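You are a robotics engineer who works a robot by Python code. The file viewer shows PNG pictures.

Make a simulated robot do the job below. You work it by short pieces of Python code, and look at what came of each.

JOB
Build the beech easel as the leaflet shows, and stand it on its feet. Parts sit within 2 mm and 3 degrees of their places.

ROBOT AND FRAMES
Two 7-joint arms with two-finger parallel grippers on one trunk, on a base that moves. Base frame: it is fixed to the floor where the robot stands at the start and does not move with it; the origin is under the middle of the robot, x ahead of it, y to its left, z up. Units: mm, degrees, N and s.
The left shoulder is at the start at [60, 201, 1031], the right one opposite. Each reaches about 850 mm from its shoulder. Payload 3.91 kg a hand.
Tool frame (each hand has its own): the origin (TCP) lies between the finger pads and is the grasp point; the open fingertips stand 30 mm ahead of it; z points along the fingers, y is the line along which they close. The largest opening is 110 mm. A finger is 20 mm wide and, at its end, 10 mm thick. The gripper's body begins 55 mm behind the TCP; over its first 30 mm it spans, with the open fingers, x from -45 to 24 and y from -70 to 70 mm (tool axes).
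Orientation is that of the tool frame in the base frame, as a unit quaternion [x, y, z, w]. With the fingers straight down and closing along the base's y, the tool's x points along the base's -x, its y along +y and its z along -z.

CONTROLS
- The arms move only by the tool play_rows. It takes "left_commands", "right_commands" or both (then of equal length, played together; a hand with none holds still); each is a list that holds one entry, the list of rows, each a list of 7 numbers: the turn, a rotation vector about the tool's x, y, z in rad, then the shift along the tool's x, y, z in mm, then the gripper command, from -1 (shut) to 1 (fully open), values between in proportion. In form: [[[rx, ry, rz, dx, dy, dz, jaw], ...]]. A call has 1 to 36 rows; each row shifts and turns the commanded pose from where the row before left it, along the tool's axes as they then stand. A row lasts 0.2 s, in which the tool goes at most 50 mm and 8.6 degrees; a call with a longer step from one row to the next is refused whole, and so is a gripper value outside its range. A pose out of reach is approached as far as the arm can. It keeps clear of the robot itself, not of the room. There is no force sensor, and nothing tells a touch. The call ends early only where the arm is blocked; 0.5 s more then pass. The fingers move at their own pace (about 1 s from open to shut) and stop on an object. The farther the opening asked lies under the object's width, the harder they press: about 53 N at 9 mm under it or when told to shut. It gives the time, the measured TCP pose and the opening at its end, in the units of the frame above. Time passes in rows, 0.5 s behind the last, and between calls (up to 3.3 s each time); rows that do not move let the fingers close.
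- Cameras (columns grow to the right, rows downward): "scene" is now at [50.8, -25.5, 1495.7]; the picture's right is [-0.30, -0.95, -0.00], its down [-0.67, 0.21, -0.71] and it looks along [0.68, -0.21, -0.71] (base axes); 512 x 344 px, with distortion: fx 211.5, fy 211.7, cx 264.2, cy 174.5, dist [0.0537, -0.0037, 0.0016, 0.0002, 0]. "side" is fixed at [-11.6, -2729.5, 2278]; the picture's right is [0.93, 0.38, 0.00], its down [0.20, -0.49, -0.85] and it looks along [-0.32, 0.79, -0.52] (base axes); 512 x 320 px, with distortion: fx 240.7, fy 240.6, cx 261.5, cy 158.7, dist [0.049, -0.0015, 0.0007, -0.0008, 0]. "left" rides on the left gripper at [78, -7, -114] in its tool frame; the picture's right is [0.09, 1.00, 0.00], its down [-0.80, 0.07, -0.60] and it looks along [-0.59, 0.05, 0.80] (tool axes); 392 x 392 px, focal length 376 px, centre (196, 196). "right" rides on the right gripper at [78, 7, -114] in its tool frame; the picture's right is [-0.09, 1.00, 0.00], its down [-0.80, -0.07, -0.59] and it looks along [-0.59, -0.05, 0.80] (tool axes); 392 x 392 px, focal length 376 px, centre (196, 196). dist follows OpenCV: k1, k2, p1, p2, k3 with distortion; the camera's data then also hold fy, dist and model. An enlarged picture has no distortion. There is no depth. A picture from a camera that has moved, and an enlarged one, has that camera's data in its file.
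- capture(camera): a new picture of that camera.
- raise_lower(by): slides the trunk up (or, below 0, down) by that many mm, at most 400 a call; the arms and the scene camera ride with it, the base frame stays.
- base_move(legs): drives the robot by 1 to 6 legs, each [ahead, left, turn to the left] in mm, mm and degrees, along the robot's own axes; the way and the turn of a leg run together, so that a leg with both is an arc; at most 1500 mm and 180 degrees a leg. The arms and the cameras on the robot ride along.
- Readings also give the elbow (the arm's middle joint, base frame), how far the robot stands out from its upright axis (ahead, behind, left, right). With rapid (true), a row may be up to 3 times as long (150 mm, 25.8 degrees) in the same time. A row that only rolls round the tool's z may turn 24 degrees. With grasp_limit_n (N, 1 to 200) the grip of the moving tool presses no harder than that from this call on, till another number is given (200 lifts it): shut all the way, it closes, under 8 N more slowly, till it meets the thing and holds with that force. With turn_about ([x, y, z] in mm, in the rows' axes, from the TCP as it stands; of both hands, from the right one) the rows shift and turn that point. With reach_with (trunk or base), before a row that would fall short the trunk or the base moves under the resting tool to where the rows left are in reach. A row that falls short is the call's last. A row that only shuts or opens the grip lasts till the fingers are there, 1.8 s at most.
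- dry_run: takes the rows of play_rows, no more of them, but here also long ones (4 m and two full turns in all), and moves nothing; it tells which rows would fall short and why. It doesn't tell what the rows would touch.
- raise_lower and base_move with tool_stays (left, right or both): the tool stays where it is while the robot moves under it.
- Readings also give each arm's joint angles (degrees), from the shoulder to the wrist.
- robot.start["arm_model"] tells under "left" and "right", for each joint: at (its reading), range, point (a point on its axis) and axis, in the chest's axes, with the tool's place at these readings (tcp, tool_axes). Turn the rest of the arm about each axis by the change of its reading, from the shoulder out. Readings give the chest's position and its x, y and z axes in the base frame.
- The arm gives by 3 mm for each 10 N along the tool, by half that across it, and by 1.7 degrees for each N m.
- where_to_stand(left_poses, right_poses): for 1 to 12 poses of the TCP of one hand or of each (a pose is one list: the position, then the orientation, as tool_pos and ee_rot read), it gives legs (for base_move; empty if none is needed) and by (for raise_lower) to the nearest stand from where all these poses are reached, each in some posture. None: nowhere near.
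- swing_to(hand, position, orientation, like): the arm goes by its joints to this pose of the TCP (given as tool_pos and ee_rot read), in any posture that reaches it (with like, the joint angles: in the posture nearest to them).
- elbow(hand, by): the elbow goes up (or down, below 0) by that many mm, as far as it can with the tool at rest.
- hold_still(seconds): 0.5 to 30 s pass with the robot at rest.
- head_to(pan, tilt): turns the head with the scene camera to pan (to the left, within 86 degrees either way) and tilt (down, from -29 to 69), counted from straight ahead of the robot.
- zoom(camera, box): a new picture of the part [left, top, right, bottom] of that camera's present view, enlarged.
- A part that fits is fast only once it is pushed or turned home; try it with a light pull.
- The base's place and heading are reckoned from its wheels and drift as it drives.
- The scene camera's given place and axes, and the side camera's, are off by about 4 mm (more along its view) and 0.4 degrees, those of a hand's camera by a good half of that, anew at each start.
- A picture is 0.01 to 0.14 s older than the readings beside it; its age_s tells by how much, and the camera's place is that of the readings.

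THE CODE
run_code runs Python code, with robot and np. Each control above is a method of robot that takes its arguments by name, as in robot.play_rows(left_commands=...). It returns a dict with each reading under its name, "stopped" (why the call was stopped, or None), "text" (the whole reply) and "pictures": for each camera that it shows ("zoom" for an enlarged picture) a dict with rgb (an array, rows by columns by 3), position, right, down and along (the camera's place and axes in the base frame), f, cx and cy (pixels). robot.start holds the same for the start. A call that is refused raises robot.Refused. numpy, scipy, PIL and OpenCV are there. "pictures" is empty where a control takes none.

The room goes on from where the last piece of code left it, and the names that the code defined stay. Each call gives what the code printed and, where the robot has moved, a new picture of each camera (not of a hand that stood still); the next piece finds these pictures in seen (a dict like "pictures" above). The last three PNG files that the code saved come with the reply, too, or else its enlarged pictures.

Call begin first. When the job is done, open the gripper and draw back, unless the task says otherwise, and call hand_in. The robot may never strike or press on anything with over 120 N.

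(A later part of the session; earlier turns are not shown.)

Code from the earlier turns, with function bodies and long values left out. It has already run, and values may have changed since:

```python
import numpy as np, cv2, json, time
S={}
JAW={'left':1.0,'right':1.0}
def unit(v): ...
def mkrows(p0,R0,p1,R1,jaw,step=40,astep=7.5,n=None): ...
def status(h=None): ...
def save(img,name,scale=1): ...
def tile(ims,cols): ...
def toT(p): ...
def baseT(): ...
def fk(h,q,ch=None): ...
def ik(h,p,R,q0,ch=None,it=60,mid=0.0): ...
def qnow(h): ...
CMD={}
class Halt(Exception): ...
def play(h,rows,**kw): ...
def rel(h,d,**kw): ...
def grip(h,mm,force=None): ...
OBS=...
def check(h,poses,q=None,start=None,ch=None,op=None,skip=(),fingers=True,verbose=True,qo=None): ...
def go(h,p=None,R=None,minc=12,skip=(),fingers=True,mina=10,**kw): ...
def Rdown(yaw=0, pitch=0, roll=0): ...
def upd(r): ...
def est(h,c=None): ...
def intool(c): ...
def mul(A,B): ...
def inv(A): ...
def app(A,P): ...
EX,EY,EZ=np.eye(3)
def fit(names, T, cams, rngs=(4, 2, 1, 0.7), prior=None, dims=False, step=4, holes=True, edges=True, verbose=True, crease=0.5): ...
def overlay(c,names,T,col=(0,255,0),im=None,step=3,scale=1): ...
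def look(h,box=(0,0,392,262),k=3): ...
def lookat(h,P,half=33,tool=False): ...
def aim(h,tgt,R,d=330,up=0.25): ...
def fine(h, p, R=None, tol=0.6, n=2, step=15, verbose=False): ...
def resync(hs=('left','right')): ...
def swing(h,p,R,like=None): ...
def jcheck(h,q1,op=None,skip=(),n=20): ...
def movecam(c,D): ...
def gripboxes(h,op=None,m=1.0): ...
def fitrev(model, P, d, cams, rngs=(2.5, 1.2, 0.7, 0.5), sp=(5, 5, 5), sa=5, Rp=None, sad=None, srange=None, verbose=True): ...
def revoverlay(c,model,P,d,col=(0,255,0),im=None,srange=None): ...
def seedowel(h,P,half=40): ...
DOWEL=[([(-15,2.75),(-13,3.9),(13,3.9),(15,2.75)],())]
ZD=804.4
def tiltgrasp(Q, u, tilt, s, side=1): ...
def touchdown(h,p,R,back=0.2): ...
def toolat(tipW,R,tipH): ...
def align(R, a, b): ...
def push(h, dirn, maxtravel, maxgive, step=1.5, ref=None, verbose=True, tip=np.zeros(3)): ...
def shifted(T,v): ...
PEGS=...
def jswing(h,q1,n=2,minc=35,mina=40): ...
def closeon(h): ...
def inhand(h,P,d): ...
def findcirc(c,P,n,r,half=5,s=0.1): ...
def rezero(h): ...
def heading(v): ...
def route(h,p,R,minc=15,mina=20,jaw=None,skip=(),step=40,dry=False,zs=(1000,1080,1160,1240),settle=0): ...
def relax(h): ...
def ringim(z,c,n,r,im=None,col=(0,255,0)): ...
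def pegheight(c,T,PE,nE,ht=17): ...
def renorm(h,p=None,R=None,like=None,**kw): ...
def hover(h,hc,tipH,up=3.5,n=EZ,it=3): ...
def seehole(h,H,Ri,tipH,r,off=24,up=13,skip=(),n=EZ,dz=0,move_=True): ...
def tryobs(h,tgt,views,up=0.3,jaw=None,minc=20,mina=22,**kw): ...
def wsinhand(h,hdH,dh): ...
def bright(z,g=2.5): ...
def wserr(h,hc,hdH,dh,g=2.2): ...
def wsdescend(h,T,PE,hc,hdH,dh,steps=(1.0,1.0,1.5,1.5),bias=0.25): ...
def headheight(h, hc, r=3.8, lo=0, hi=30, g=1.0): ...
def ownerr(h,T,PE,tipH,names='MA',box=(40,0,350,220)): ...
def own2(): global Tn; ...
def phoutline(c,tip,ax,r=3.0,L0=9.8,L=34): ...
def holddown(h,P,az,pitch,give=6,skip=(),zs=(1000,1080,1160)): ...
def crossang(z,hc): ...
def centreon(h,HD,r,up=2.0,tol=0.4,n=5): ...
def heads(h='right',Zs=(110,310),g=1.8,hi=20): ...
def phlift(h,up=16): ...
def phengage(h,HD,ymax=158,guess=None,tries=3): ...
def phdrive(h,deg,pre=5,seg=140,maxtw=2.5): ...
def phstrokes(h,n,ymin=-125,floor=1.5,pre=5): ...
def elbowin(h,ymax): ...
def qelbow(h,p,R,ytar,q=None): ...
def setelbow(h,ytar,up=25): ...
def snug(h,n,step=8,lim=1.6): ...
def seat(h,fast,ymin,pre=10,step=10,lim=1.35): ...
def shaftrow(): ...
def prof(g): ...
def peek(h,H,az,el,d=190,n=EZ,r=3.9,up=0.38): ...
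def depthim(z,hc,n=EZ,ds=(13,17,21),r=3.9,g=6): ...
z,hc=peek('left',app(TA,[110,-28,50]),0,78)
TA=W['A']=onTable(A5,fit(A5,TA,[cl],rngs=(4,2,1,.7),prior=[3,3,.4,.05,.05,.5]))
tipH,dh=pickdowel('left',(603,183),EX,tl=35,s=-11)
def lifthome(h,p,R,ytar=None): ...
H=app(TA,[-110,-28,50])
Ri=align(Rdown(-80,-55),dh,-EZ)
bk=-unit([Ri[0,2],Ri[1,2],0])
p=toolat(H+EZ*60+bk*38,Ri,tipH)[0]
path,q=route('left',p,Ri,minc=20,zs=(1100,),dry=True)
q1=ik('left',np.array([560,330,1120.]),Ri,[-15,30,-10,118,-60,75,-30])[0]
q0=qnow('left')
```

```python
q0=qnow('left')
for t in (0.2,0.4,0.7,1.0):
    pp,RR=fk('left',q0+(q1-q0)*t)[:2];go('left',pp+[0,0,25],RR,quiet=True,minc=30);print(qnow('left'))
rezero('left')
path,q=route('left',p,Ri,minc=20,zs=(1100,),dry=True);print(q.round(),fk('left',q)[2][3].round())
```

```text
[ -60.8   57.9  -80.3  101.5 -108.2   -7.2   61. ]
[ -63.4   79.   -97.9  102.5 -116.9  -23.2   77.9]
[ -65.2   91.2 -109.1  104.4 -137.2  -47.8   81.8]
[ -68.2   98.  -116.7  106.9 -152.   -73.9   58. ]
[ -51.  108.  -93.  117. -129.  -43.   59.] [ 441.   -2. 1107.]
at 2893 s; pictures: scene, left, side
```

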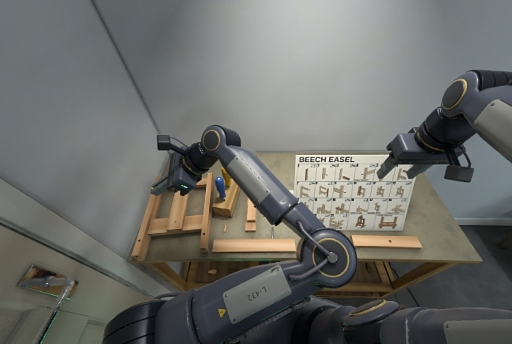

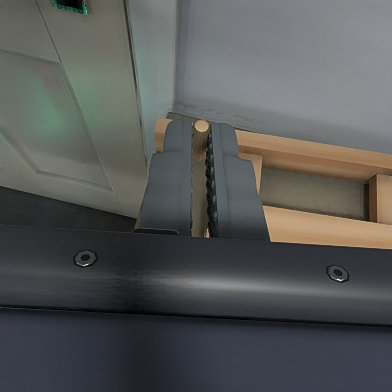

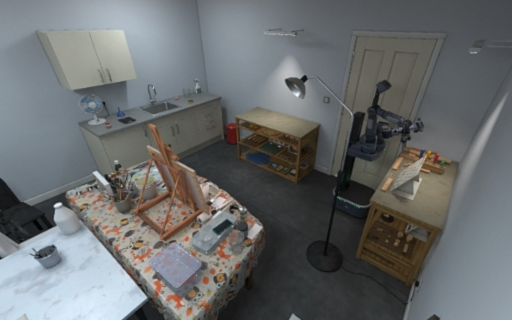

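```python
print(toT(S['left_elbow']))
cands=[]
for P_,R_ in [([600,300,1200],Rdown(0,0)),([620,280,1230],Rdown(0,30)),([560,330,1145],Ri),([650,250,1250],Rdown(-40,30))]:
    q,e=ik('left',np.array(P_,float),R_,[-10,20,-10,105,-20,50,-10]);q0=qnow('left')
    pts=np.array([fk('left',q0+(q-q0)*t)[0] for t in np.linspace(0,1,21)]);a_,b_=pts[0],pts[-1];t_=np.clip((pts-a_)@(b_-a_)/((b_-a_)@(b_-a_)+1e-9),0,1)
    print(P_,q.round(),jcheck('left',q,n=30),'off line %.0f'%np.linalg.norm(pts-a_-np.outer(t_,b_-a_),axis=1).max())
```

```text
[ 364.22  -38.63 1183.8 ]
[600, 300, 1200] [-20.  10. -11.  90. -18.  84.  12.] ((57.85031706808073, 'tools:45'), 46.82363966168155, np.float64(1035.9023132697378)) off line 251
[620, 280, 1230] [-24.  -2.  -6. 104. -32.  57.  25.] ((31.563712253461873, 'tools:0'), 46.82363966168155, np.float64(1011.9228890221352)) off line 233
[560, 330, 1145] [-29.  26.  -7. 106. -56. 100. -39.] ((31.45863149350778, 'tools:46'), 46.82363966168155, np.float64(1006.7355066857941)) off line 240
[650, 250, 1250] [-11.   4.  -1.  92.  -4.  62. -32.] ((34.657023175635246, 'tools:45'), 46.82363966168155, np.float64(1004.4034268839672)) off line 260
at 2893 s; pictures: none, as the robot has not moved
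```

```python
go('left',[560,330,1230],quiet=True)
r=upd(robot.elbow(hand='left',by=260.));resync(('left',));print(r['stopped'],qnow('left'),toT(S['left_elbow']))
P_,R_=np.array([600,300,1230.]),Rdown(0,15)
q,e=ik('left',P_,R_,[-10,20,-10,105,-20,50,-10]);q0=qnow('left');print(q.round(),jcheck('left',q,n=30))
for t in np.linspace(0,1,7): print(fk('left',q0+(q-q0)*t)[0].round(),end='')
```

```text
None [ -69.6   85.8 -121.3   97.4 -164.1  -79.1   57.8] [ 357.56  -18.27 1247.7 ]
[-22.   1.  -8.  95. -23.  74.  16.] ((115.68157069675085, 'tools:0'), 67.42949170152883, np.float64(1104.443020699638))
[ 558.  331. 1229.][ 691.  344. 1129.][ 784.  325. 1106.][ 820.  344. 1140.][ 791.  379. 1165.][ 713.  366. 1181.][ 600.  300. 1230.]
at 2895 s; pictures: scene, left, side
```

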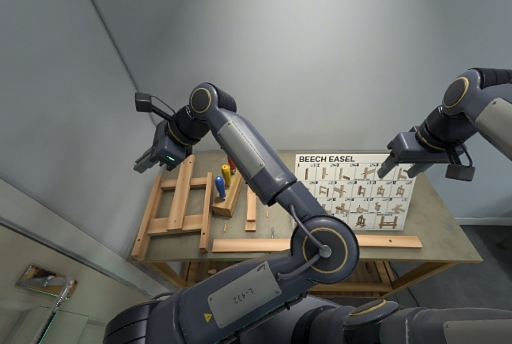

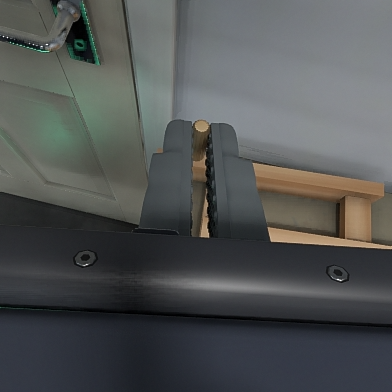

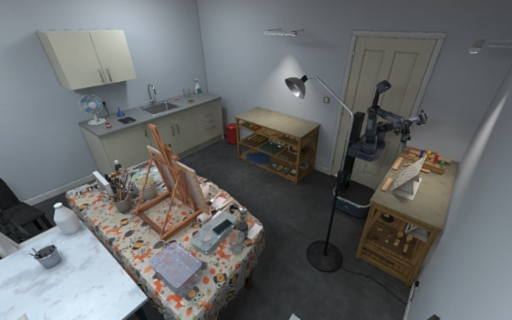

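```python
def jswing2(h,q1,minc=35,mina=40):
    w,aa,zmin=jcheck(h,q1,n=30)
    if w[0]<minc or aa<mina: raise Halt('jswing refused %s %s'%(w,aa))
    for k in range(8):
        q0=qnow(h);m=np.abs(q1-q0).max()
        if m<12: return
        ok=False
        for f in ([1.0] if m<85 else [])+[f for f in (0.55,0.7,0.4,0.85,0.28) if f*m<100]:
            q=q0+(q1-q0)*f;p,R=fk(h,q)[:2]
            try: swing(h,p,R,q);ok=True;break
            except robot.Refused as e_: print('  refused at',f,q.round())
        if not ok: raise Halt('all refused')
        if f==1.0: return
jswing2('left',q)
```

```text
refused at 0.55 [-44.  39. -59.  96. -87.   5.  35.]
swing left err [ 0.48  0.35 -0.09] [-0.07  0.02 -0.21] J [ -50.8   51.6  -76.1   97.1 -106.3  -17.6   39.3] elbow [ 405.93  148.13 1384.9 ]
  refused at 0.55 [-35.  24. -39.  96. -61.  33.  27.]
  refused at 0.7 [-31.  16. -29.  96. -48.  47.  23.]
  refused at 0.4 [-39.  31. -49.  96. -73.  19.  30.]
  refused at 0.85 [-27.   9. -19.  96. -36.  61.  20.]
  refused at 0.28 [-43.  37. -57.  97. -83.   8.  33.]
Traceback (most recent call last):
  File "code323", line 14, in <module>
    jswing2('left',q)
    ~~~~~~~^^^^^^^^^^
  File "code323", line 12, in jswing2
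    if not ok: raise Halt('all refused')
               ^^^^^^^^^^^^^^^^^^^^^^^^^
Halt: all refused
at 2897 s; pictures: scene, left, side
```

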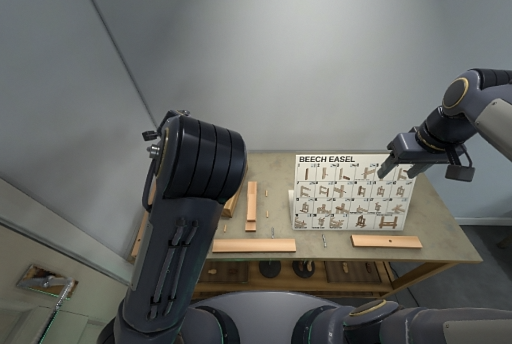

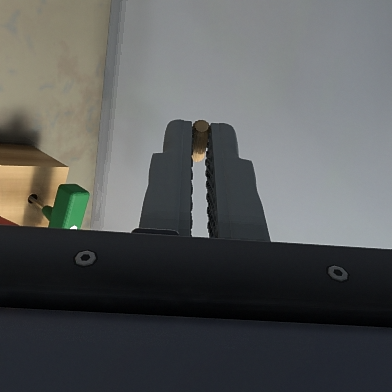

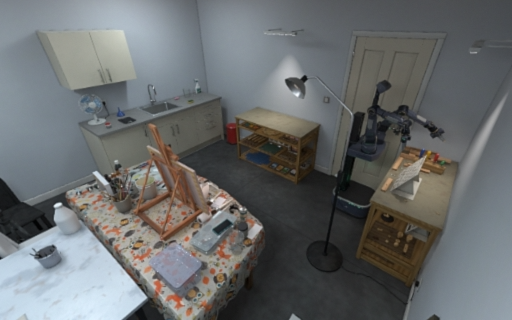

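```python
def jrows(h,q1,minc=30,mina=30,step=7):
    w,aa,zmin=jcheck(h,q1,n=30);print('jrows',w,round(aa))
    if w[0]<minc or aa<mina: raise Halt('jrows refused')
    q0=qnow(h);n=int(np.ceil(np.abs(q1-q0).max()/step));rows=[];p0,R0=CMD[h];off=p0-fk(h,q0)[0]
    for i in range(1,n+1):
        p,R=fk(h,q0+(q1-q0)*i/n)[:2];rows+=mkrows(p0,R0,p+off,R,JAW[h]);p0,R0=p+off,R
    play(h,rows);print(qnow(h),toT(S[h+'_elbow']).round())
q=qnow('left');q[5]=35;print(fk('left',q)[0]);jrows('left',q)
```

```text
[ 781.64  445.33 1254.5 ]
jrows (82.79604872470975, 'leftwall:f') 250
[ -52.2   57.1  -82.2   97.1 -103.6   29.3   41.9] [ 414.  121. 1366.]
at 2899 s; pictures: scene, left, side
```

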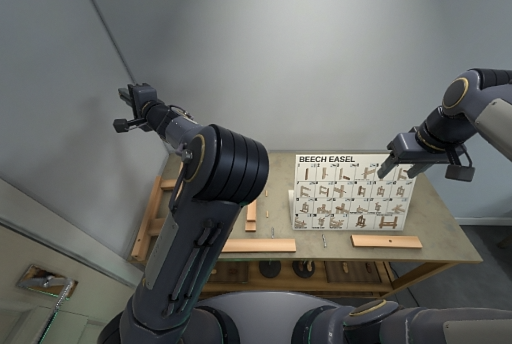

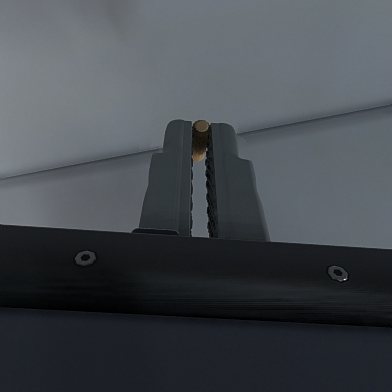

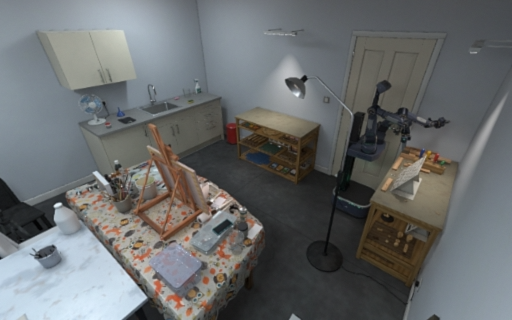

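```python
q=ik('left',np.array([600,300,1200.]),Rdown(-20,0),[-30,25,-40,97,-20,70,0])[0];jrows('left',q)
setelbow('left',350,up=0);print(qnow('left'))
path,q=route('left',p,Ri,minc=20,zs=(1100,),dry=True);print(q.round(),fk('left',q)[2][3].round())
```

```text
jrows (55.27681482729207, 'leftwall:f') 232
[-47.3  12.8 -44.2  90.1 -11.3  82.2 -14.1] [ 292.  332. 1445.]
   elbow set [ 293.  349. 1441.]
[-36.   10.8 -30.   90.2 -14.3  83.  -11.6]
[-26.  50. -38. 117. -63.  54. -26.] [ 475.  235. 1360.]
at 2907 s; pictures: scene, left, side
```

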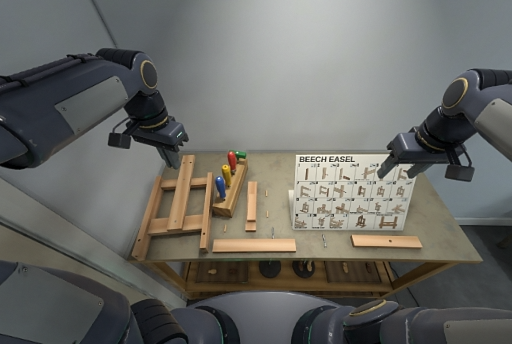

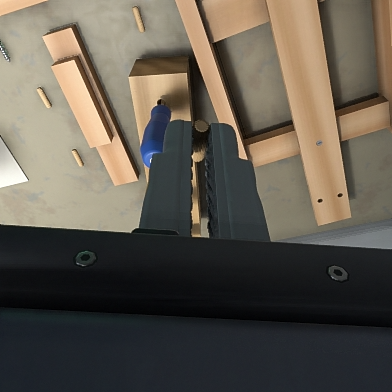

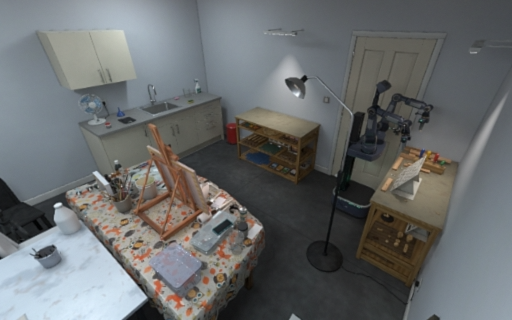

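```python
route('left',p,Ri,minc=20,zs=(1100,),settle=1);rezero('left');print(qnow('left'),baseT()[1]+S['stands out'][2])
hc,z=seehole('left',H,Ri,tipH,3.9,off=38,up=13);im1=ringim(z,hc,EZ,3.9)
def owndowel(h,names,T,PE,tipH,box=(40,0,350,220),rngs=(2,1,.7,.5)):
    c=look(h,box,3);c['occ']=c['occ']+[(c['tool'],np.array([-16,-5,20.]),np.array([14,5,44.]))]
    Tn=fit(names,T,[c],rngs=rngs,prior=[2,2,.5,.1,.1,.3],holes=False,step=2,verbose=False)
    return app(inv(Tn),app(c['tool'],tipH))-PE,Tn,c
E_,Tn,c=owndowel('left',['UL','LR'],shifted(TA,hc-H),[-110,-28,50],tipH);print('hole in fitted frame',app(inv(Tn),findcirc(c,hc,EZ,3.9,half=3)[0]))
hover('left',hc,tipH,up=3)
E_,Tn,c=owndowel('left',['UL','LR'],Tn,[-110,-28,50],tipH);print(E_)
save(overlay(c,['UL','LR'],Tn),'a.png');save(tile([im1,bright(lookat('left',tipH,33,tool=True),2)],2),'b.png',1.5)
```

```text
[-23.6  48.3 -33.9 117.7 -66.1  56.  -23.9] 471.7287170335044
hole [ 1.56 -1.75  0.  ] r 3.88 q 1.00
hole in fitted frame [-109.9   -27.53   50.28]
hover err [0.03 0.1  3.56]
[-0.41 -2.17  0.03]
at 2916 s; pictures: scene, left, side, a.png, b.png
```

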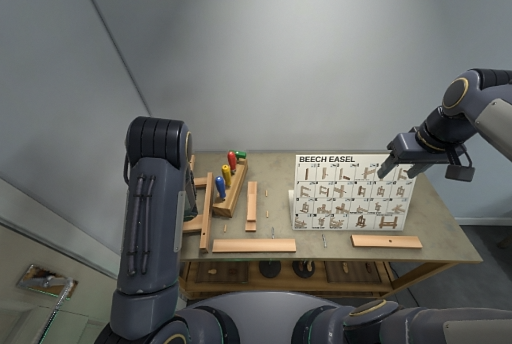

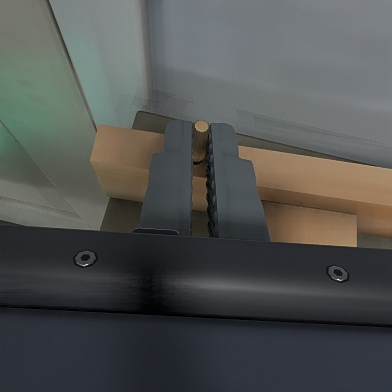

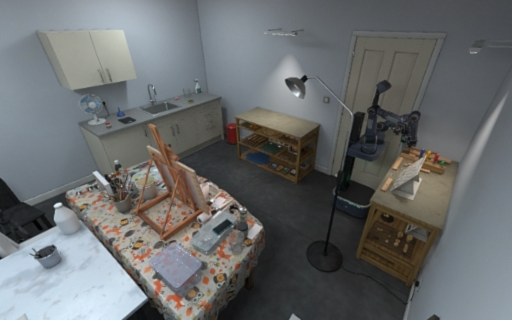

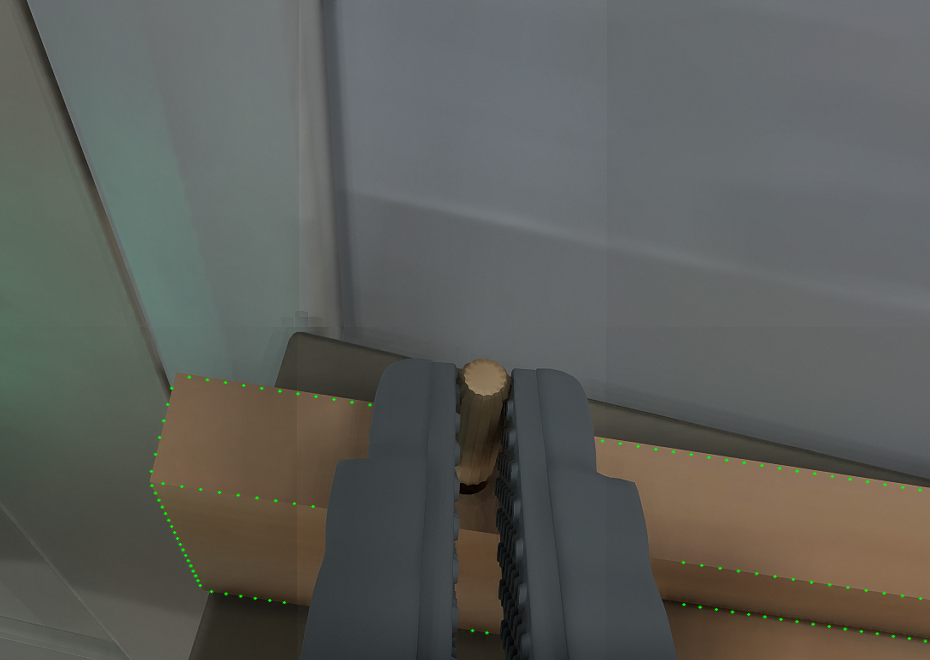

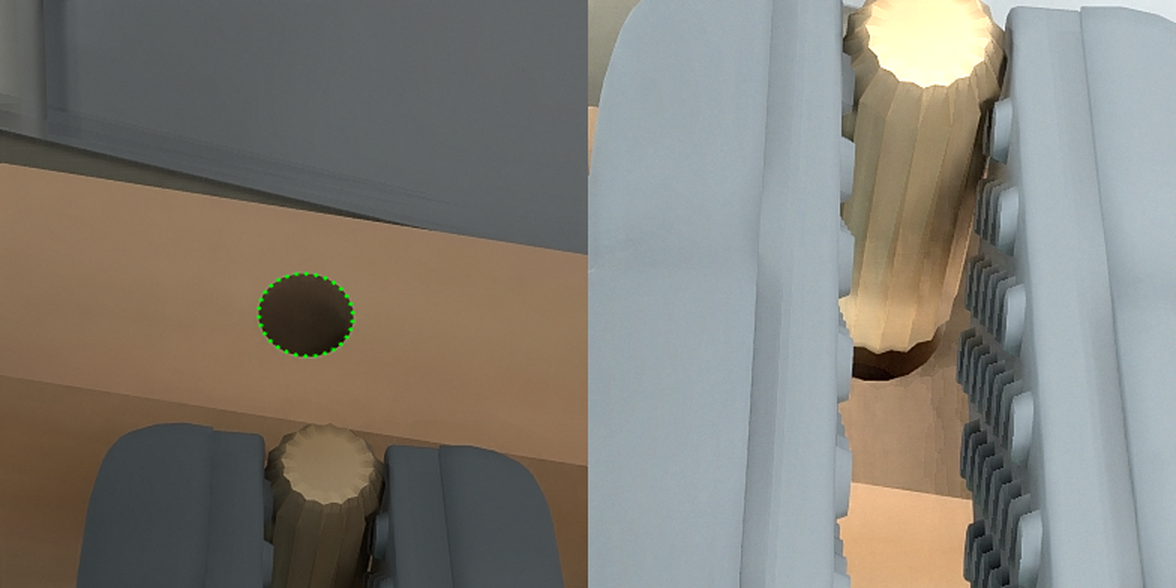

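```python
rel('left',Tn[1][:,0]*0.3,quiet=True)
a,g=push('left',[0,0,-1],10,7,step=1.5,tip=tipH)
E_,Tn,c=owndowel('left',['UL','LR'],Tn,[-110,-28,50],tipH);print(E_)
z=intool(lookat('left',tipH-15*dh,40,tool=True));z['occ']=[];save(revoverlay(bright(z,1.5),DOWEL,tipH-15*dh,dh),'a.png',1.5)
```

```text
cmd/went/give/side/ang: 1.5 1.3 0.2 0.5 0.3 | 3.0 3.1 -0.1 0.8 0.3 | 4.5 4.6 -0.1 0.5 0.3 | 6.0 5.1 0.9 0.5 0.2 | 7.5 5.7 1.8 0.3 0.3 | 9.0 6.6 2.4 0.8 0.3 | 10.5 7.4 3.1 0.7 0.4 | 12.0 8.1 3.9 0.7 0.5 | 13.5 9.4 4.1 0.5 0.7 | 15.0 10.0 5.0 0.7 0.7 | 16.5 10.5 6.0 0.6 0.9
[-1.16  9.53 -0.42]
at 2922 s; pictures: scene, left, side, a.png
```

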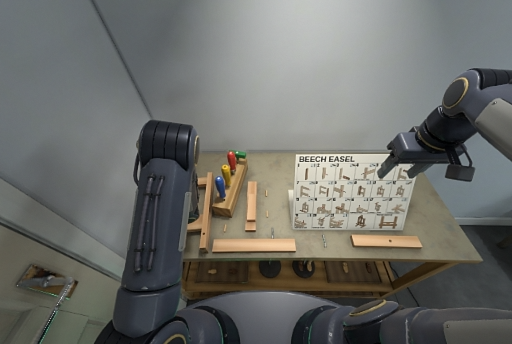

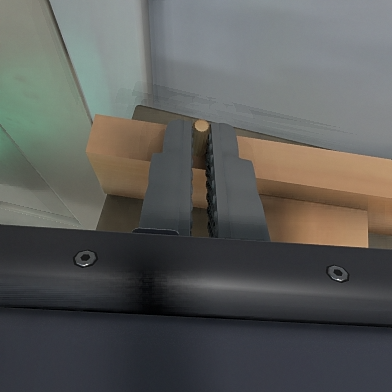

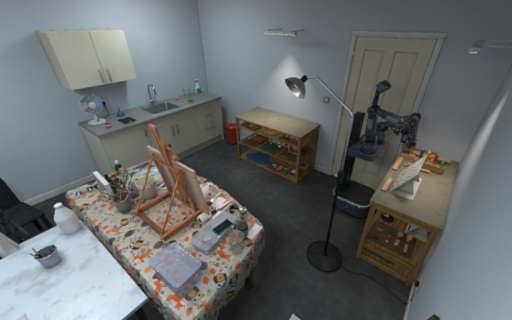

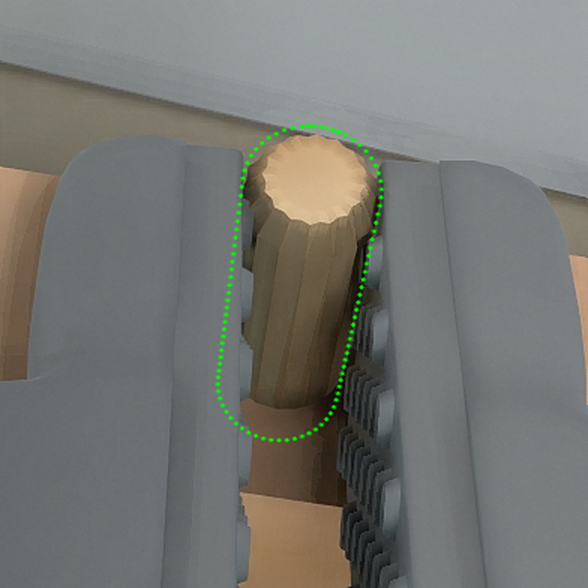

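```python
relax('left');grip('left',24);rel('left',bk*10+EZ*35,step=10,quiet=True);rel('left',bk*40+EZ*50,quiet=True)
Pt=app(TA,[-110,-28-22.5,50])
for yaw,pit in ((90,12),(70,14),(90,18),(50,18)):
    R=Rdown(yaw,pit);pp=Pt-R[:,2]*30
    try:
        path,q=route('left',pp+[0,0,40],R,minc=15,dry=True,jaw=0);o=check('left',[(pp-[0,0,8],R)],q=q,start=(pp+[0,0,40],R),op=0,skip=('a_UL',))
    except Halt as e_: print(yaw,pit,e_)
```

```text
left opening 24.7
chk [538. 499. 900.] ikerr 0.0 clear 29 leftwall:45 arm 279 [ -6.  38. -48. 115.   0.  20.  59.]
chk [535. 498. 900.] ikerr 0.0 clear 26 leftwall:51 arm 279 [ -3.  34. -45. 119.  -9.  13.  46.]
chk [538. 496. 899.] ikerr 0.0 clear 36 a_LR:f arm 279 [-13.  41. -53. 117.  -6.  15.  70.]
chk [532. 498. 899.] ikerr 0.0 clear 22 leftwall:12 arm 279 [  1.  31. -41. 124. -19.   2.  34.]
at 2926 s; pictures: scene, left, side
```

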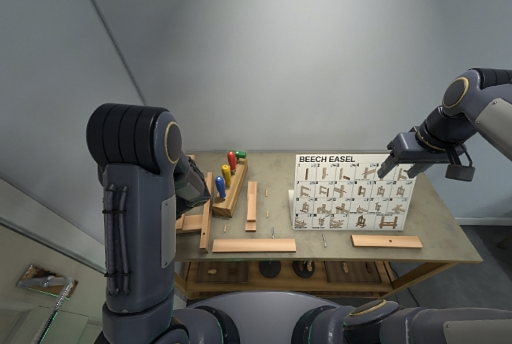

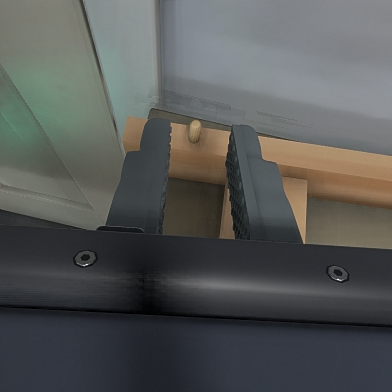

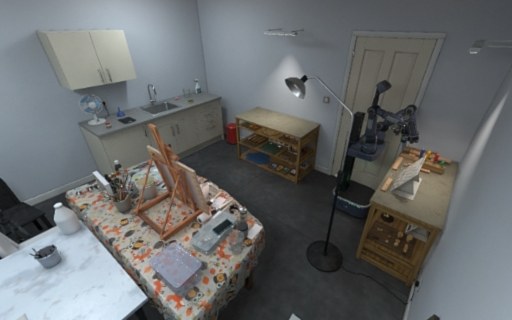

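```python
code='''
def press(h,P,R,give,travel,skip=(),cx=0,step=2.5,zs=(1000,1080,1160)):
    # P: top of the peg or part; the middle of the shut fingertips (or their point cx) goes there
    tip=np.array([cx,0,30.]);p=np.array(P,float)-R@tip
    route(h,p+[0,0,40],R,jaw=0,minc=15,skip=skip,settle=2,zs=zs);rezero(h)
    fine(h,p+[0,0,5],R)
    a,g=push(h,[0,0,-1],travel+5,give,step=step,tip=tip);print('tip now',app(est(h),tip)-P)
    rel(h,[0,0,g+10],step=8,quiet=True);rel(h,[0,0,45],step=25,quiet=True,settle=2);rezero(h)
def pegown(h,names,T,PE,nE,half=45):
    P=app(T,PE);c=look(h,k=2);Tn=fit(names,T,[c],rngs=(3,1.5,.7,.5),prior=[2,2,.5,.1,.1,.3],holes=False,verbose=False)
    z=lookat(h,P+T[1]@np.array(nE)*8,half);z=movecam(z,mul(c['tool'],inv(z['tool'])));ht,an,im=pegheight(z,Tn,PE,nE);print('peg stands %.1f tilt %.1f'%(ht,an));return ht,im,Tn
'''
exec(code);open('/workdir/lib57.py','w').write(code)
press('left',Pt+[1,-1,0],Rdown(90,9),17,10,skip=('a_UL',))
ht,im,Tn=pegown('left',['UL','LR'],TA,[-110,-28,50],[0,-1,0]);save(im,'a.png',1.5);print(qnow('left'))
```

```text
cmd/went/give/side/ang: 2.5 2.6 -0.1 1.2 0.4 | 5.0 4.0 1.0 1.7 0.4 | 7.5 5.8 1.7 1.2 0.3 | 10.0 6.0 4.0 1.4 0.3 | 12.5 7.0 5.5 1.3 0.3 | 15.0 8.5 6.5 1.3 0.3 | 17.5 9.6 7.9 2.1 0.3 | 20.0 11.0 9.0 1.9 0.3 | 22.5 12.2 10.3 1.6 0.3 | 25.0 12.6 12.4 1.7 0.4 | 27.5 12.8 14.7 2.4 0.5 | 30.0 13.8 16.2 1.1 0.7 | 32.5 14.0 18.5 2.2 0.8
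tip now [ 2.35  1.64 -8.81]
peg stands 14.2 tilt 0.1
[-12.6  29.4 -54.1 113.3  -0.7  31.   57. ]
at 2943 s; pictures: scene, left, side, a.png
```

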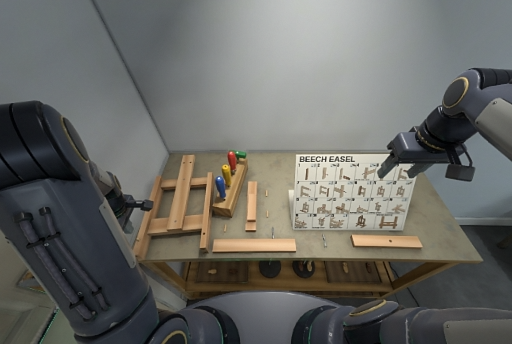

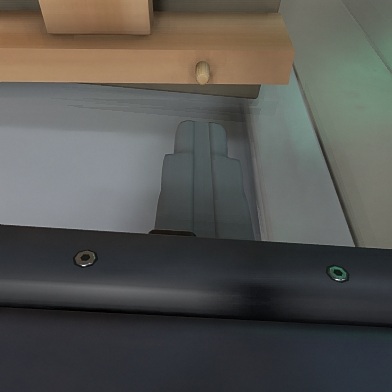

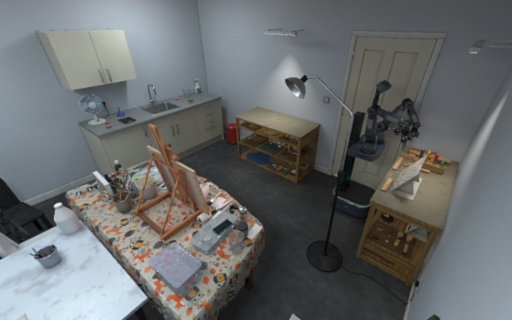

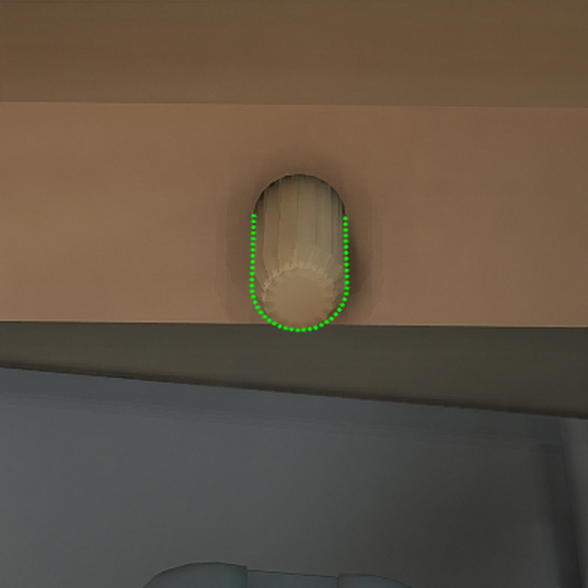

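```python
code='''
def flip(h,to,minc=30,n=4):
    for i in range(n):
        q=qnow(h);q[5]=to;w,aa,zm=jcheck(h,q,n=20)
        if w[0]>=minc and aa>30: return jrows(h,q,minc=minc)
        go(h,CMD[h][0]+[0,0,50],quiet=True,minc=5)
    raise Halt('no room to flip %s'%(w,))
def pickdowel2(h,Qg,uh,tl=35,s=-11,to=-25,back=35,view=None):
    Qg=np.array([Qg[0],Qg[1],ZD]);uh=unit([uh[0],uh[1],0])
    R=Rdown(heading(uh),0) if view is None else view;route(h,aim(h,Qg,R,290,0.3),R,jaw=24,settle=2,minc=18,zs=(1080,1160));rezero(h)
    Q,u,z=seedowel(h,Qg);u=u*np.sign(u@uh);im=revoverlay(z,DOWEL,Q,u);print('dowel',Q,heading(u),qnow(h))
    p,R=tiltgrasp(Q,u,tl,s,1)
    if to: flip(h,to)
    pf=CMD[h]
    route(h,p+[0,0,45],R,minc=12,jaw=24,settle=1);print(rezero(h),qnow(h))
    touchdown(h,p,R);w=closeon(h);ce,dh=inhand(h,Q,u)
    rel(h,[0,0,10],step=5,quiet=True);rel(h,[0,0,50],step=20,quiet=True)
    z2=lookat(h,ce,50,tool=True);im2=revoverlay(intool(z2),DOWEL,ce,dh)
    print('opening',w,'centre',ce,'dir',dh);save(tile([im,im2],2),'a.png')
    if to and qnow(h)[5]<0:
        route(h,*pf,minc=12);print(qnow(h))
        if qnow(h)[5]<10: flip(h,back)
    return ce+15*dh,dh
'''
exec(code);open('/workdir/lib58.py','w').write(code)
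PEGS['UL']=[((-110,-28,50),(0,-1,0),14.2)];OBS['pegL']=(app(TA,[-110,-35,50]),np.eye(3),np.array([4,4,7.]))
route('left',[560,330,1100],Rdown(20,0),minc=15,jaw=24);print(qnow('left'))
tipH,dh=pickdowel2('left',(667,57),EX);print(tipH,dh,qnow('left'))
```

```text
[-37.9   8.1 -40.8 109.3 -16.1  64.6  24.5]
fitrev d [ 0.06 -0.04 -0.19 -0.02  0.19] sd [0.1  0.03 0.28 0.1  0.16] n 120 med 0.05 inl 1.00
dowel [663.71  56.81 804.21] 2.421294985603697 [-42.5  52.3 -21.9  90.3  -0.9  48.8  28.2]
jrows (49.39543263415477, 'leaf:f') 181
[-47.9  40.  -23.7  80.   -2.4 -25.1  29. ] [ 388.  206. 1417.]
[0.62 1.63 2.85] [-64.3  70.6 -38.6 112.2  28.3  -7.2  20. ]
touch: travel 5 give 2.78 z-plan -0.93
xy err [-0.65 -0.44 -0.93]
left opening 7.3
left opening 7.3
opening 7.3 centre [-2.98  0.   33.48] dir [-0.82  0.    0.57]
[-47.9  40.2 -23.3  80.1  -1.6 -25.3  27.9]
jrows (62.57976261814348, 'leaf:f') 178
[-46.9  40.1 -22.4  79.9  -1.7  34.9  27.6] [ 391.  211. 1415.]
[-15.28   0.    42.07] [-0.82  0.    0.57] [-46.9  40.1 -22.4  79.9  -1.7  34.9  27.6]
at 2974 s; pictures: scene, left, side, a.png
```

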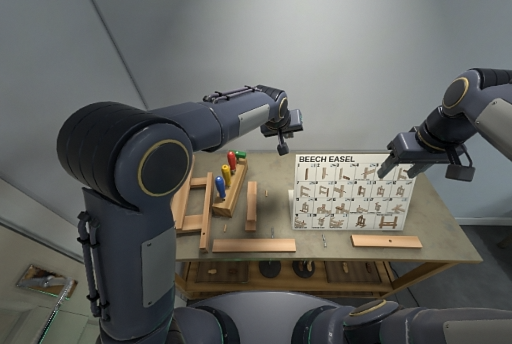

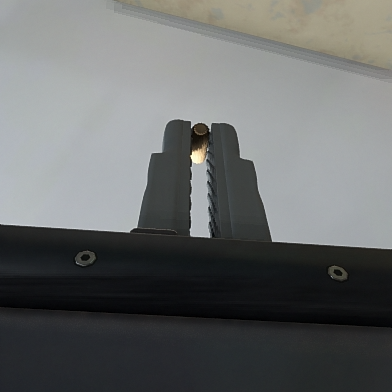

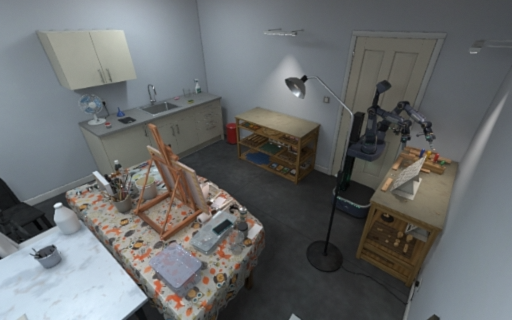

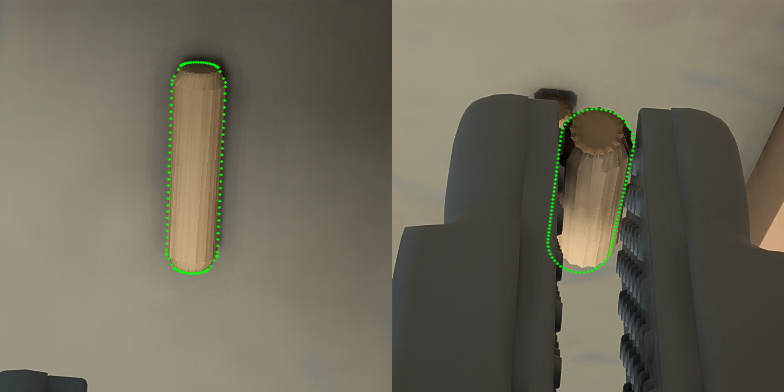

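```python
def refinedowel(h,tipH,dh):
    z=intool(lookat(h,tipH-15*dh,40,tool=True));z['occ']=[(((np.zeros(3),np.eye(3))),a,b) for a,b in gripboxes(h,m=0.2)]
    Rp=np.column_stack([dh,EY,np.cross(dh,EY)])
    P,d=fitrev(DOWEL,tipH-15*dh,dh,[z],rngs=(1,.6,.4),sp=(0.5,0.3,1),Rp=Rp,sa=2,sad=(EY,0.3));return P+15*d,d,revoverlay(z,DOWEL,P,d)
tipH,dh,im0=refinedowel('left',tipH,dh);print(tipH,dh)
H=app(TA,[110,-28,50]);Ri=align(Rdown(-105,-55),dh,-EZ);bk=-unit([Ri[0,2],Ri[1,2],0]);p=toolat(H+EZ*60+bk*38,Ri,tipH)[0]
route('left',[580,200,1080],Rdown(-30,-10),minc=25,zs=(1160,));print(qnow('left'))
route('left',p,Ri,minc=20,zs=(1100,),settle=1);rezero('left');print(qnow('left'))
hc,z=seehole('left',H,Ri,tipH,3.9,off=38,up=13)
E_,Tn,c=owndowel('left',['UR','LR'],shifted(TA,hc-H),[110,-28,50],tipH);print('hole in fitted frame',app(inv(Tn),findcirc(c,hc,EZ,3.9,half=3)[0]))
hover('left',hc,tipH,up=3)
E_,Tn,c=owndowel('left',['UR','LR'],Tn,[110,-28,50],tipH);print(E_)
save(overlay(c,['UR','LR'],Tn),'a.png');save(tile([im0,bright(lookat('left',tipH,33,tool=True),2)],2),'b.png',1.5)
```

```text
fitrev d [ 0.28  0.34  0.24 -0.29  1.42] sd [0.26 0.11 0.48 0.27 0.41] n 35 med 0.11 inl 0.91
[-14.78   0.42  42.61] [-0.81  0.01  0.59]
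[-35.5  26.  -19.4 101.1 -13.1  70.7  -5.5]
[-48.9  55.5 -16.6 119.1 -57.5  64.2 -19. ]
hole [ 0.14 -0.21  0.  ] r 3.90 q 1.00
hole in fitted frame [109.57 -27.43  49.95]
hover err [0.2  0.28 3.44]
[-0.35 -2.52  1.35]
at 2985 s; pictures: scene, left, side, a.png, b.png
```

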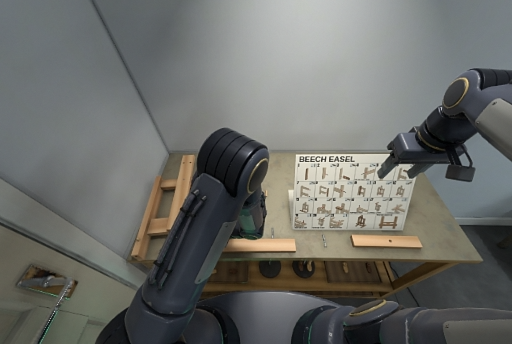

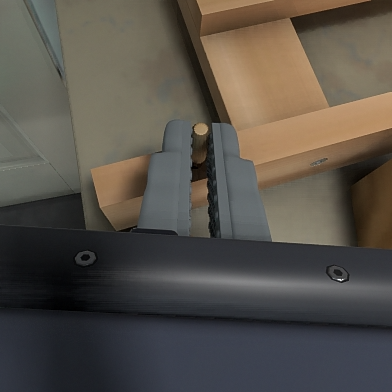

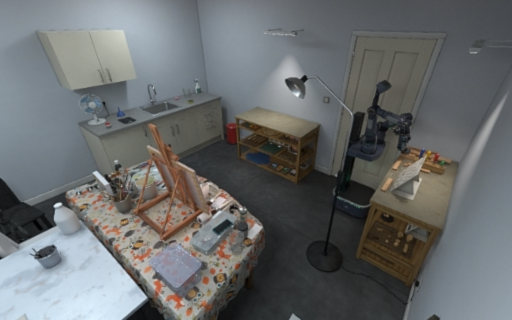

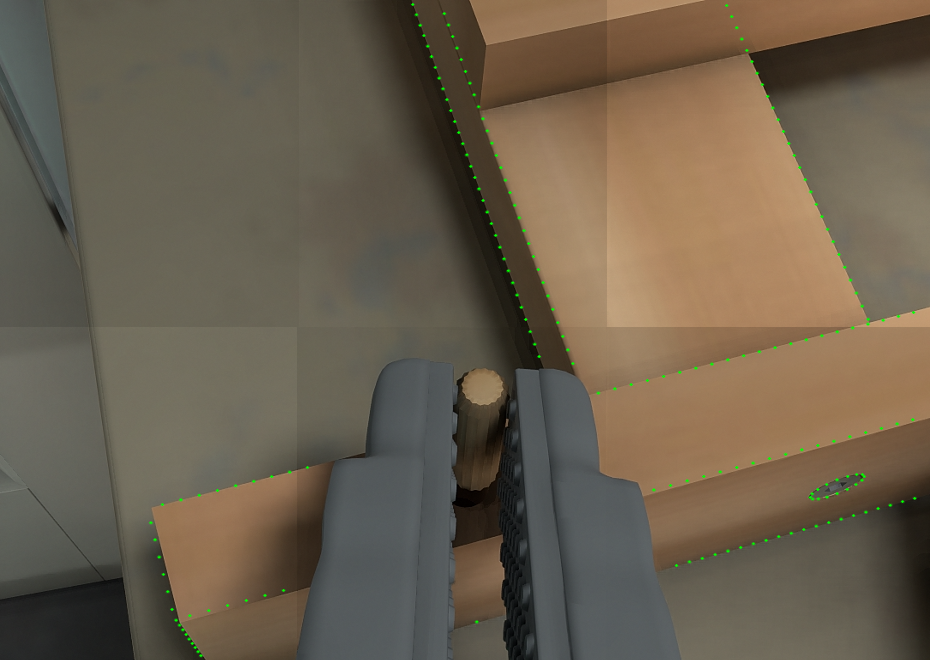

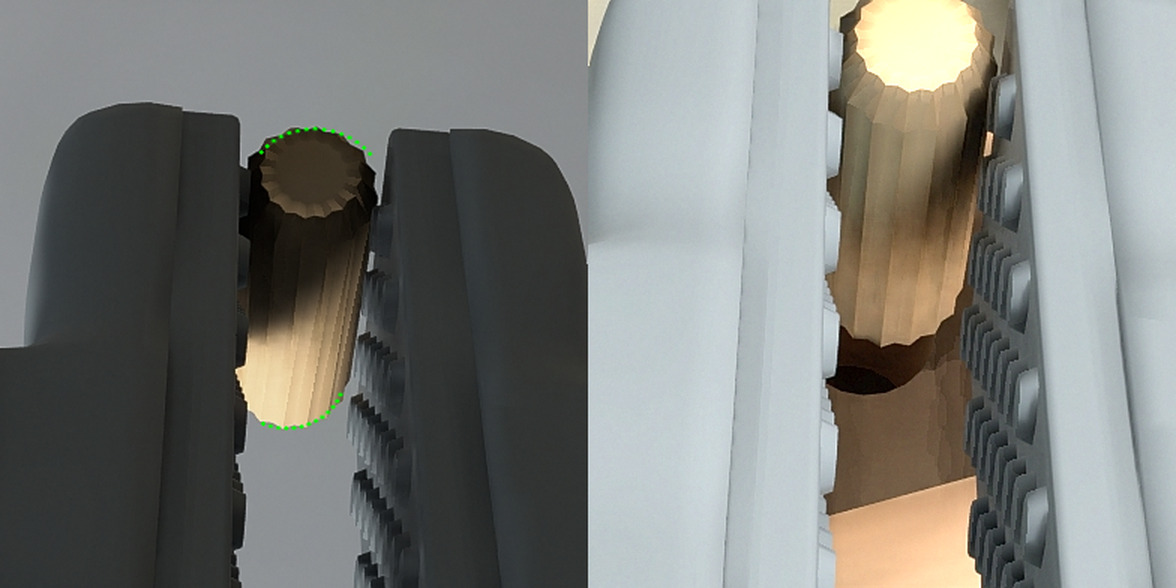

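```python
code='''
def aligndowel(h,names,Tn,PE,tipH,ax=(0,2),tol=0.55,n=5,down=0.3):
    for i in range(n):
        E_,Tn,c=owndowel(h,names,Tn,PE,tipH);print('  err',E_)
        if max(abs(E_[ax[0]]),abs(E_[ax[1]]))<tol: break
        v=-(Tn[1][:,ax[0]]*E_[ax[0]]+Tn[1][:,ax[1]]*E_[ax[1]])*0.75;v[2]=-down;rel(h,v,quiet=True,settle=3)
    return E_,Tn,c
'''
exec(code);open('/workdir/lib59.py','w').write(code)
E_,Tn,c=aligndowel('left',['UR','LR'],Tn,[110,-28,50],tipH)
a,g=push('left',[0,0,-1],7-E_[1],6,step=1.5,tip=tipH)
E_,Tn,c=owndowel('left',['UR','LR'],Tn,[110,-28,50],tipH);print(E_)
z=intool(lookat('left',tipH-15*dh,40,tool=True));z['occ']=[];save(revoverlay(bright(z,1.5),DOWEL,tipH-15*dh,dh),'a.png',1.5)
```

```text
err [-0.25 -2.63  1.27]
  err [-0.54 -2.32  0.13]
cmd/went/give/side/ang: 1.5 1.2 0.3 0.4 0.5 | 3.0 2.8 0.2 0.3 0.4 | 4.5 4.6 -0.1 0.7 0.5 | 6.0 5.2 0.8 1.1 0.4 | 7.5 5.9 1.6 1.3 0.3 | 9.0 7.0 2.0 0.8 0.2 | 10.5 8.2 2.3 0.7 0.1 | 12.0 9.3 2.7 0.8 0.2
[0.35 7.39 0.46]
at 2990 s; pictures: scene, left, side, a.png
```

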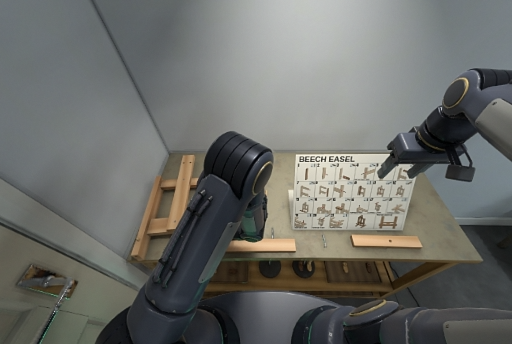

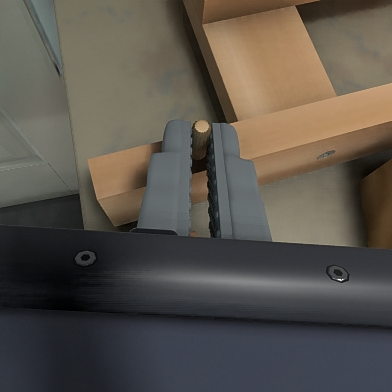

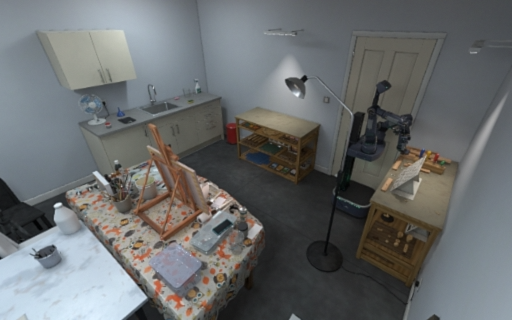

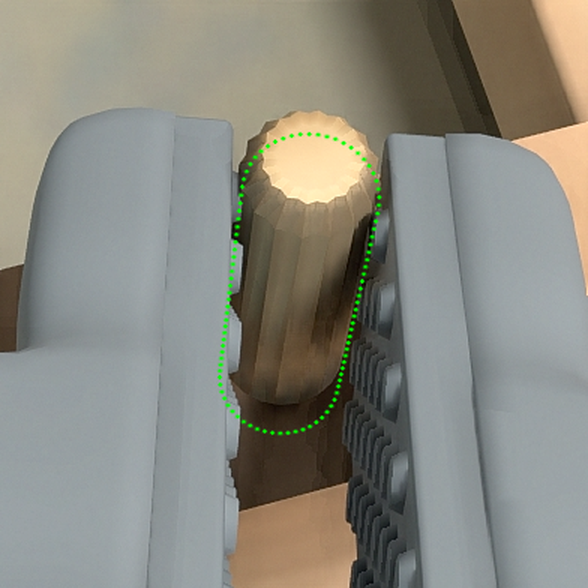

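```python
a,g=push('left',[0,0,-1],3.2,3.5,step=1.2,tip=tipH)
z=intool(lookat('left',tipH-15*dh,40,tool=True));z['occ']=[];im=revoverlay(bright(z,1.5),DOWEL,tipH-15*dh,dh)
relax('left');grip('left',24);rel('left',bk*10+EZ*30,step=10,quiet=True,settle=2)
P=app(Tn,[110,-28,50]);z=lookat('left',P+[0,0,10],45);z['occ']=[]
save(tile([im,z],2),'a.png',1.5)
```

```text
cmd/went/give/side/ang: 1.2 1.6 -0.4 0.3 0.2 | 2.4 2.4 -0.0 0.2 0.3 | 3.6 3.4 0.2 0.6 0.2
left opening 23.9
at 2994 s; pictures: scene, left, side, a.png
```

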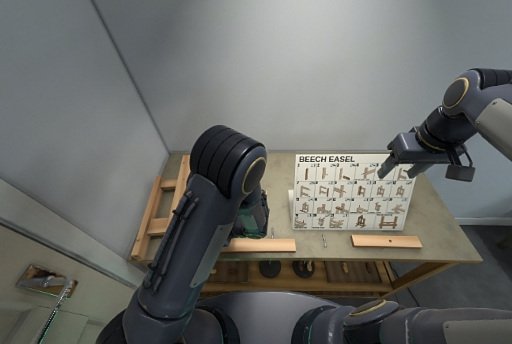

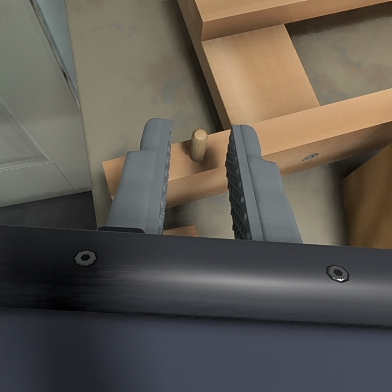

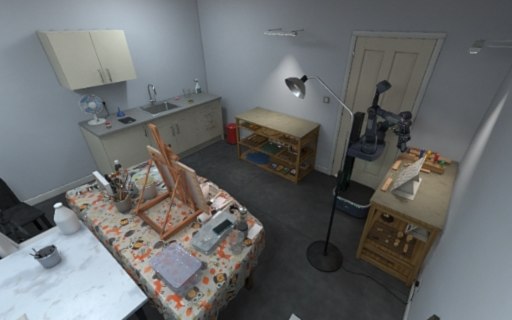

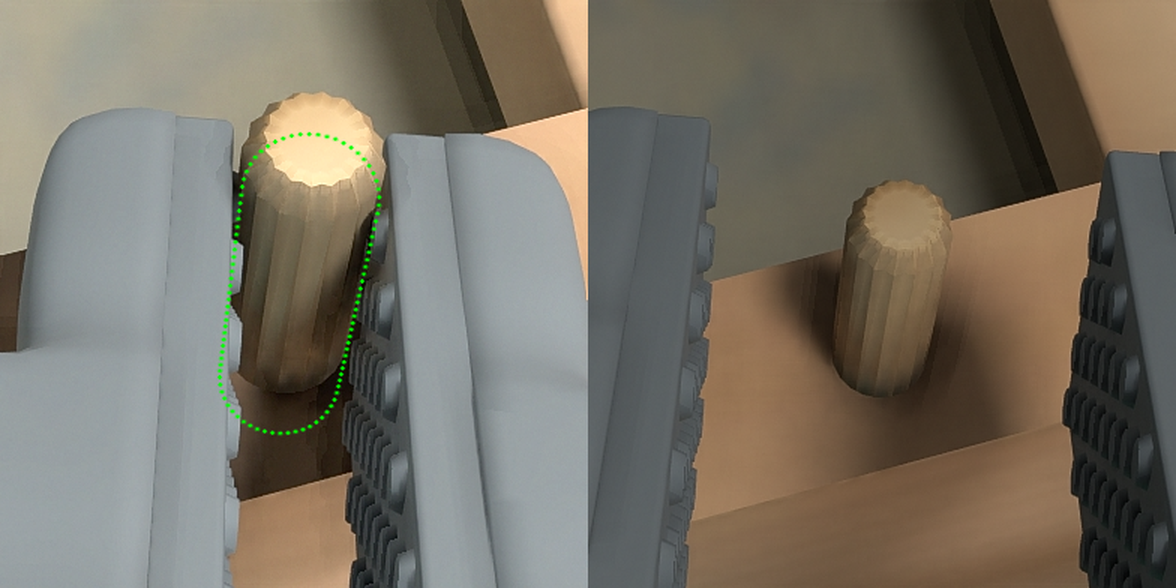

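```python
ht,an,im=pegheight(z,Tn,[110,-28,50],[0,-1,0]);print(ht,an)
rel('left',bk*30+EZ*50,quiet=True)
Pt=app(TA,[110,-28-min(ht,27),50])
press('left',Pt,Rdown(0,0),17,14,skip=('a_UR',))
ht,im2,Tn=pegown('left',['UR','LR'],TA,[110,-28,50],[0,-1,0]);save(tile([im,im2],2),'a.png',1.5);print(qnow('left'))
```

```text
24.33918081363256 0.46735101773420634
cmd/went/give/side/ang: 2.5 2.5 -0.0 0.4 0.6 | 5.0 4.3 0.7 1.1 0.6 | 7.5 4.6 2.9 1.3 0.6 | 10.0 5.8 4.2 0.8 0.7 | 12.5 7.2 5.3 0.9 0.7 | 15.0 8.4 6.6 0.6 0.7 | 17.5 10.3 7.2 1.0 0.7 | 20.0 12.4 7.6 1.7 0.7 | 22.5 14.1 8.4 1.6 0.7 | 25.0 14.9 10.1 1.7 0.8 | 27.5 16.3 11.2 1.4 0.7 | 30.0 16.3 13.7 1.2 0.8 | 32.5 16.4 16.1 1.2 0.8 | 35.0 16.2 18.8 0.7 0.8
tip now [ -0.34  -0.36 -10.65]
peg stands 14.0 tilt 0.1
[-20.6  26.7 -25.4 121.5 -15.5  34.1  10.7]
at 3011 s; pictures: scene, left, side, a.png
```

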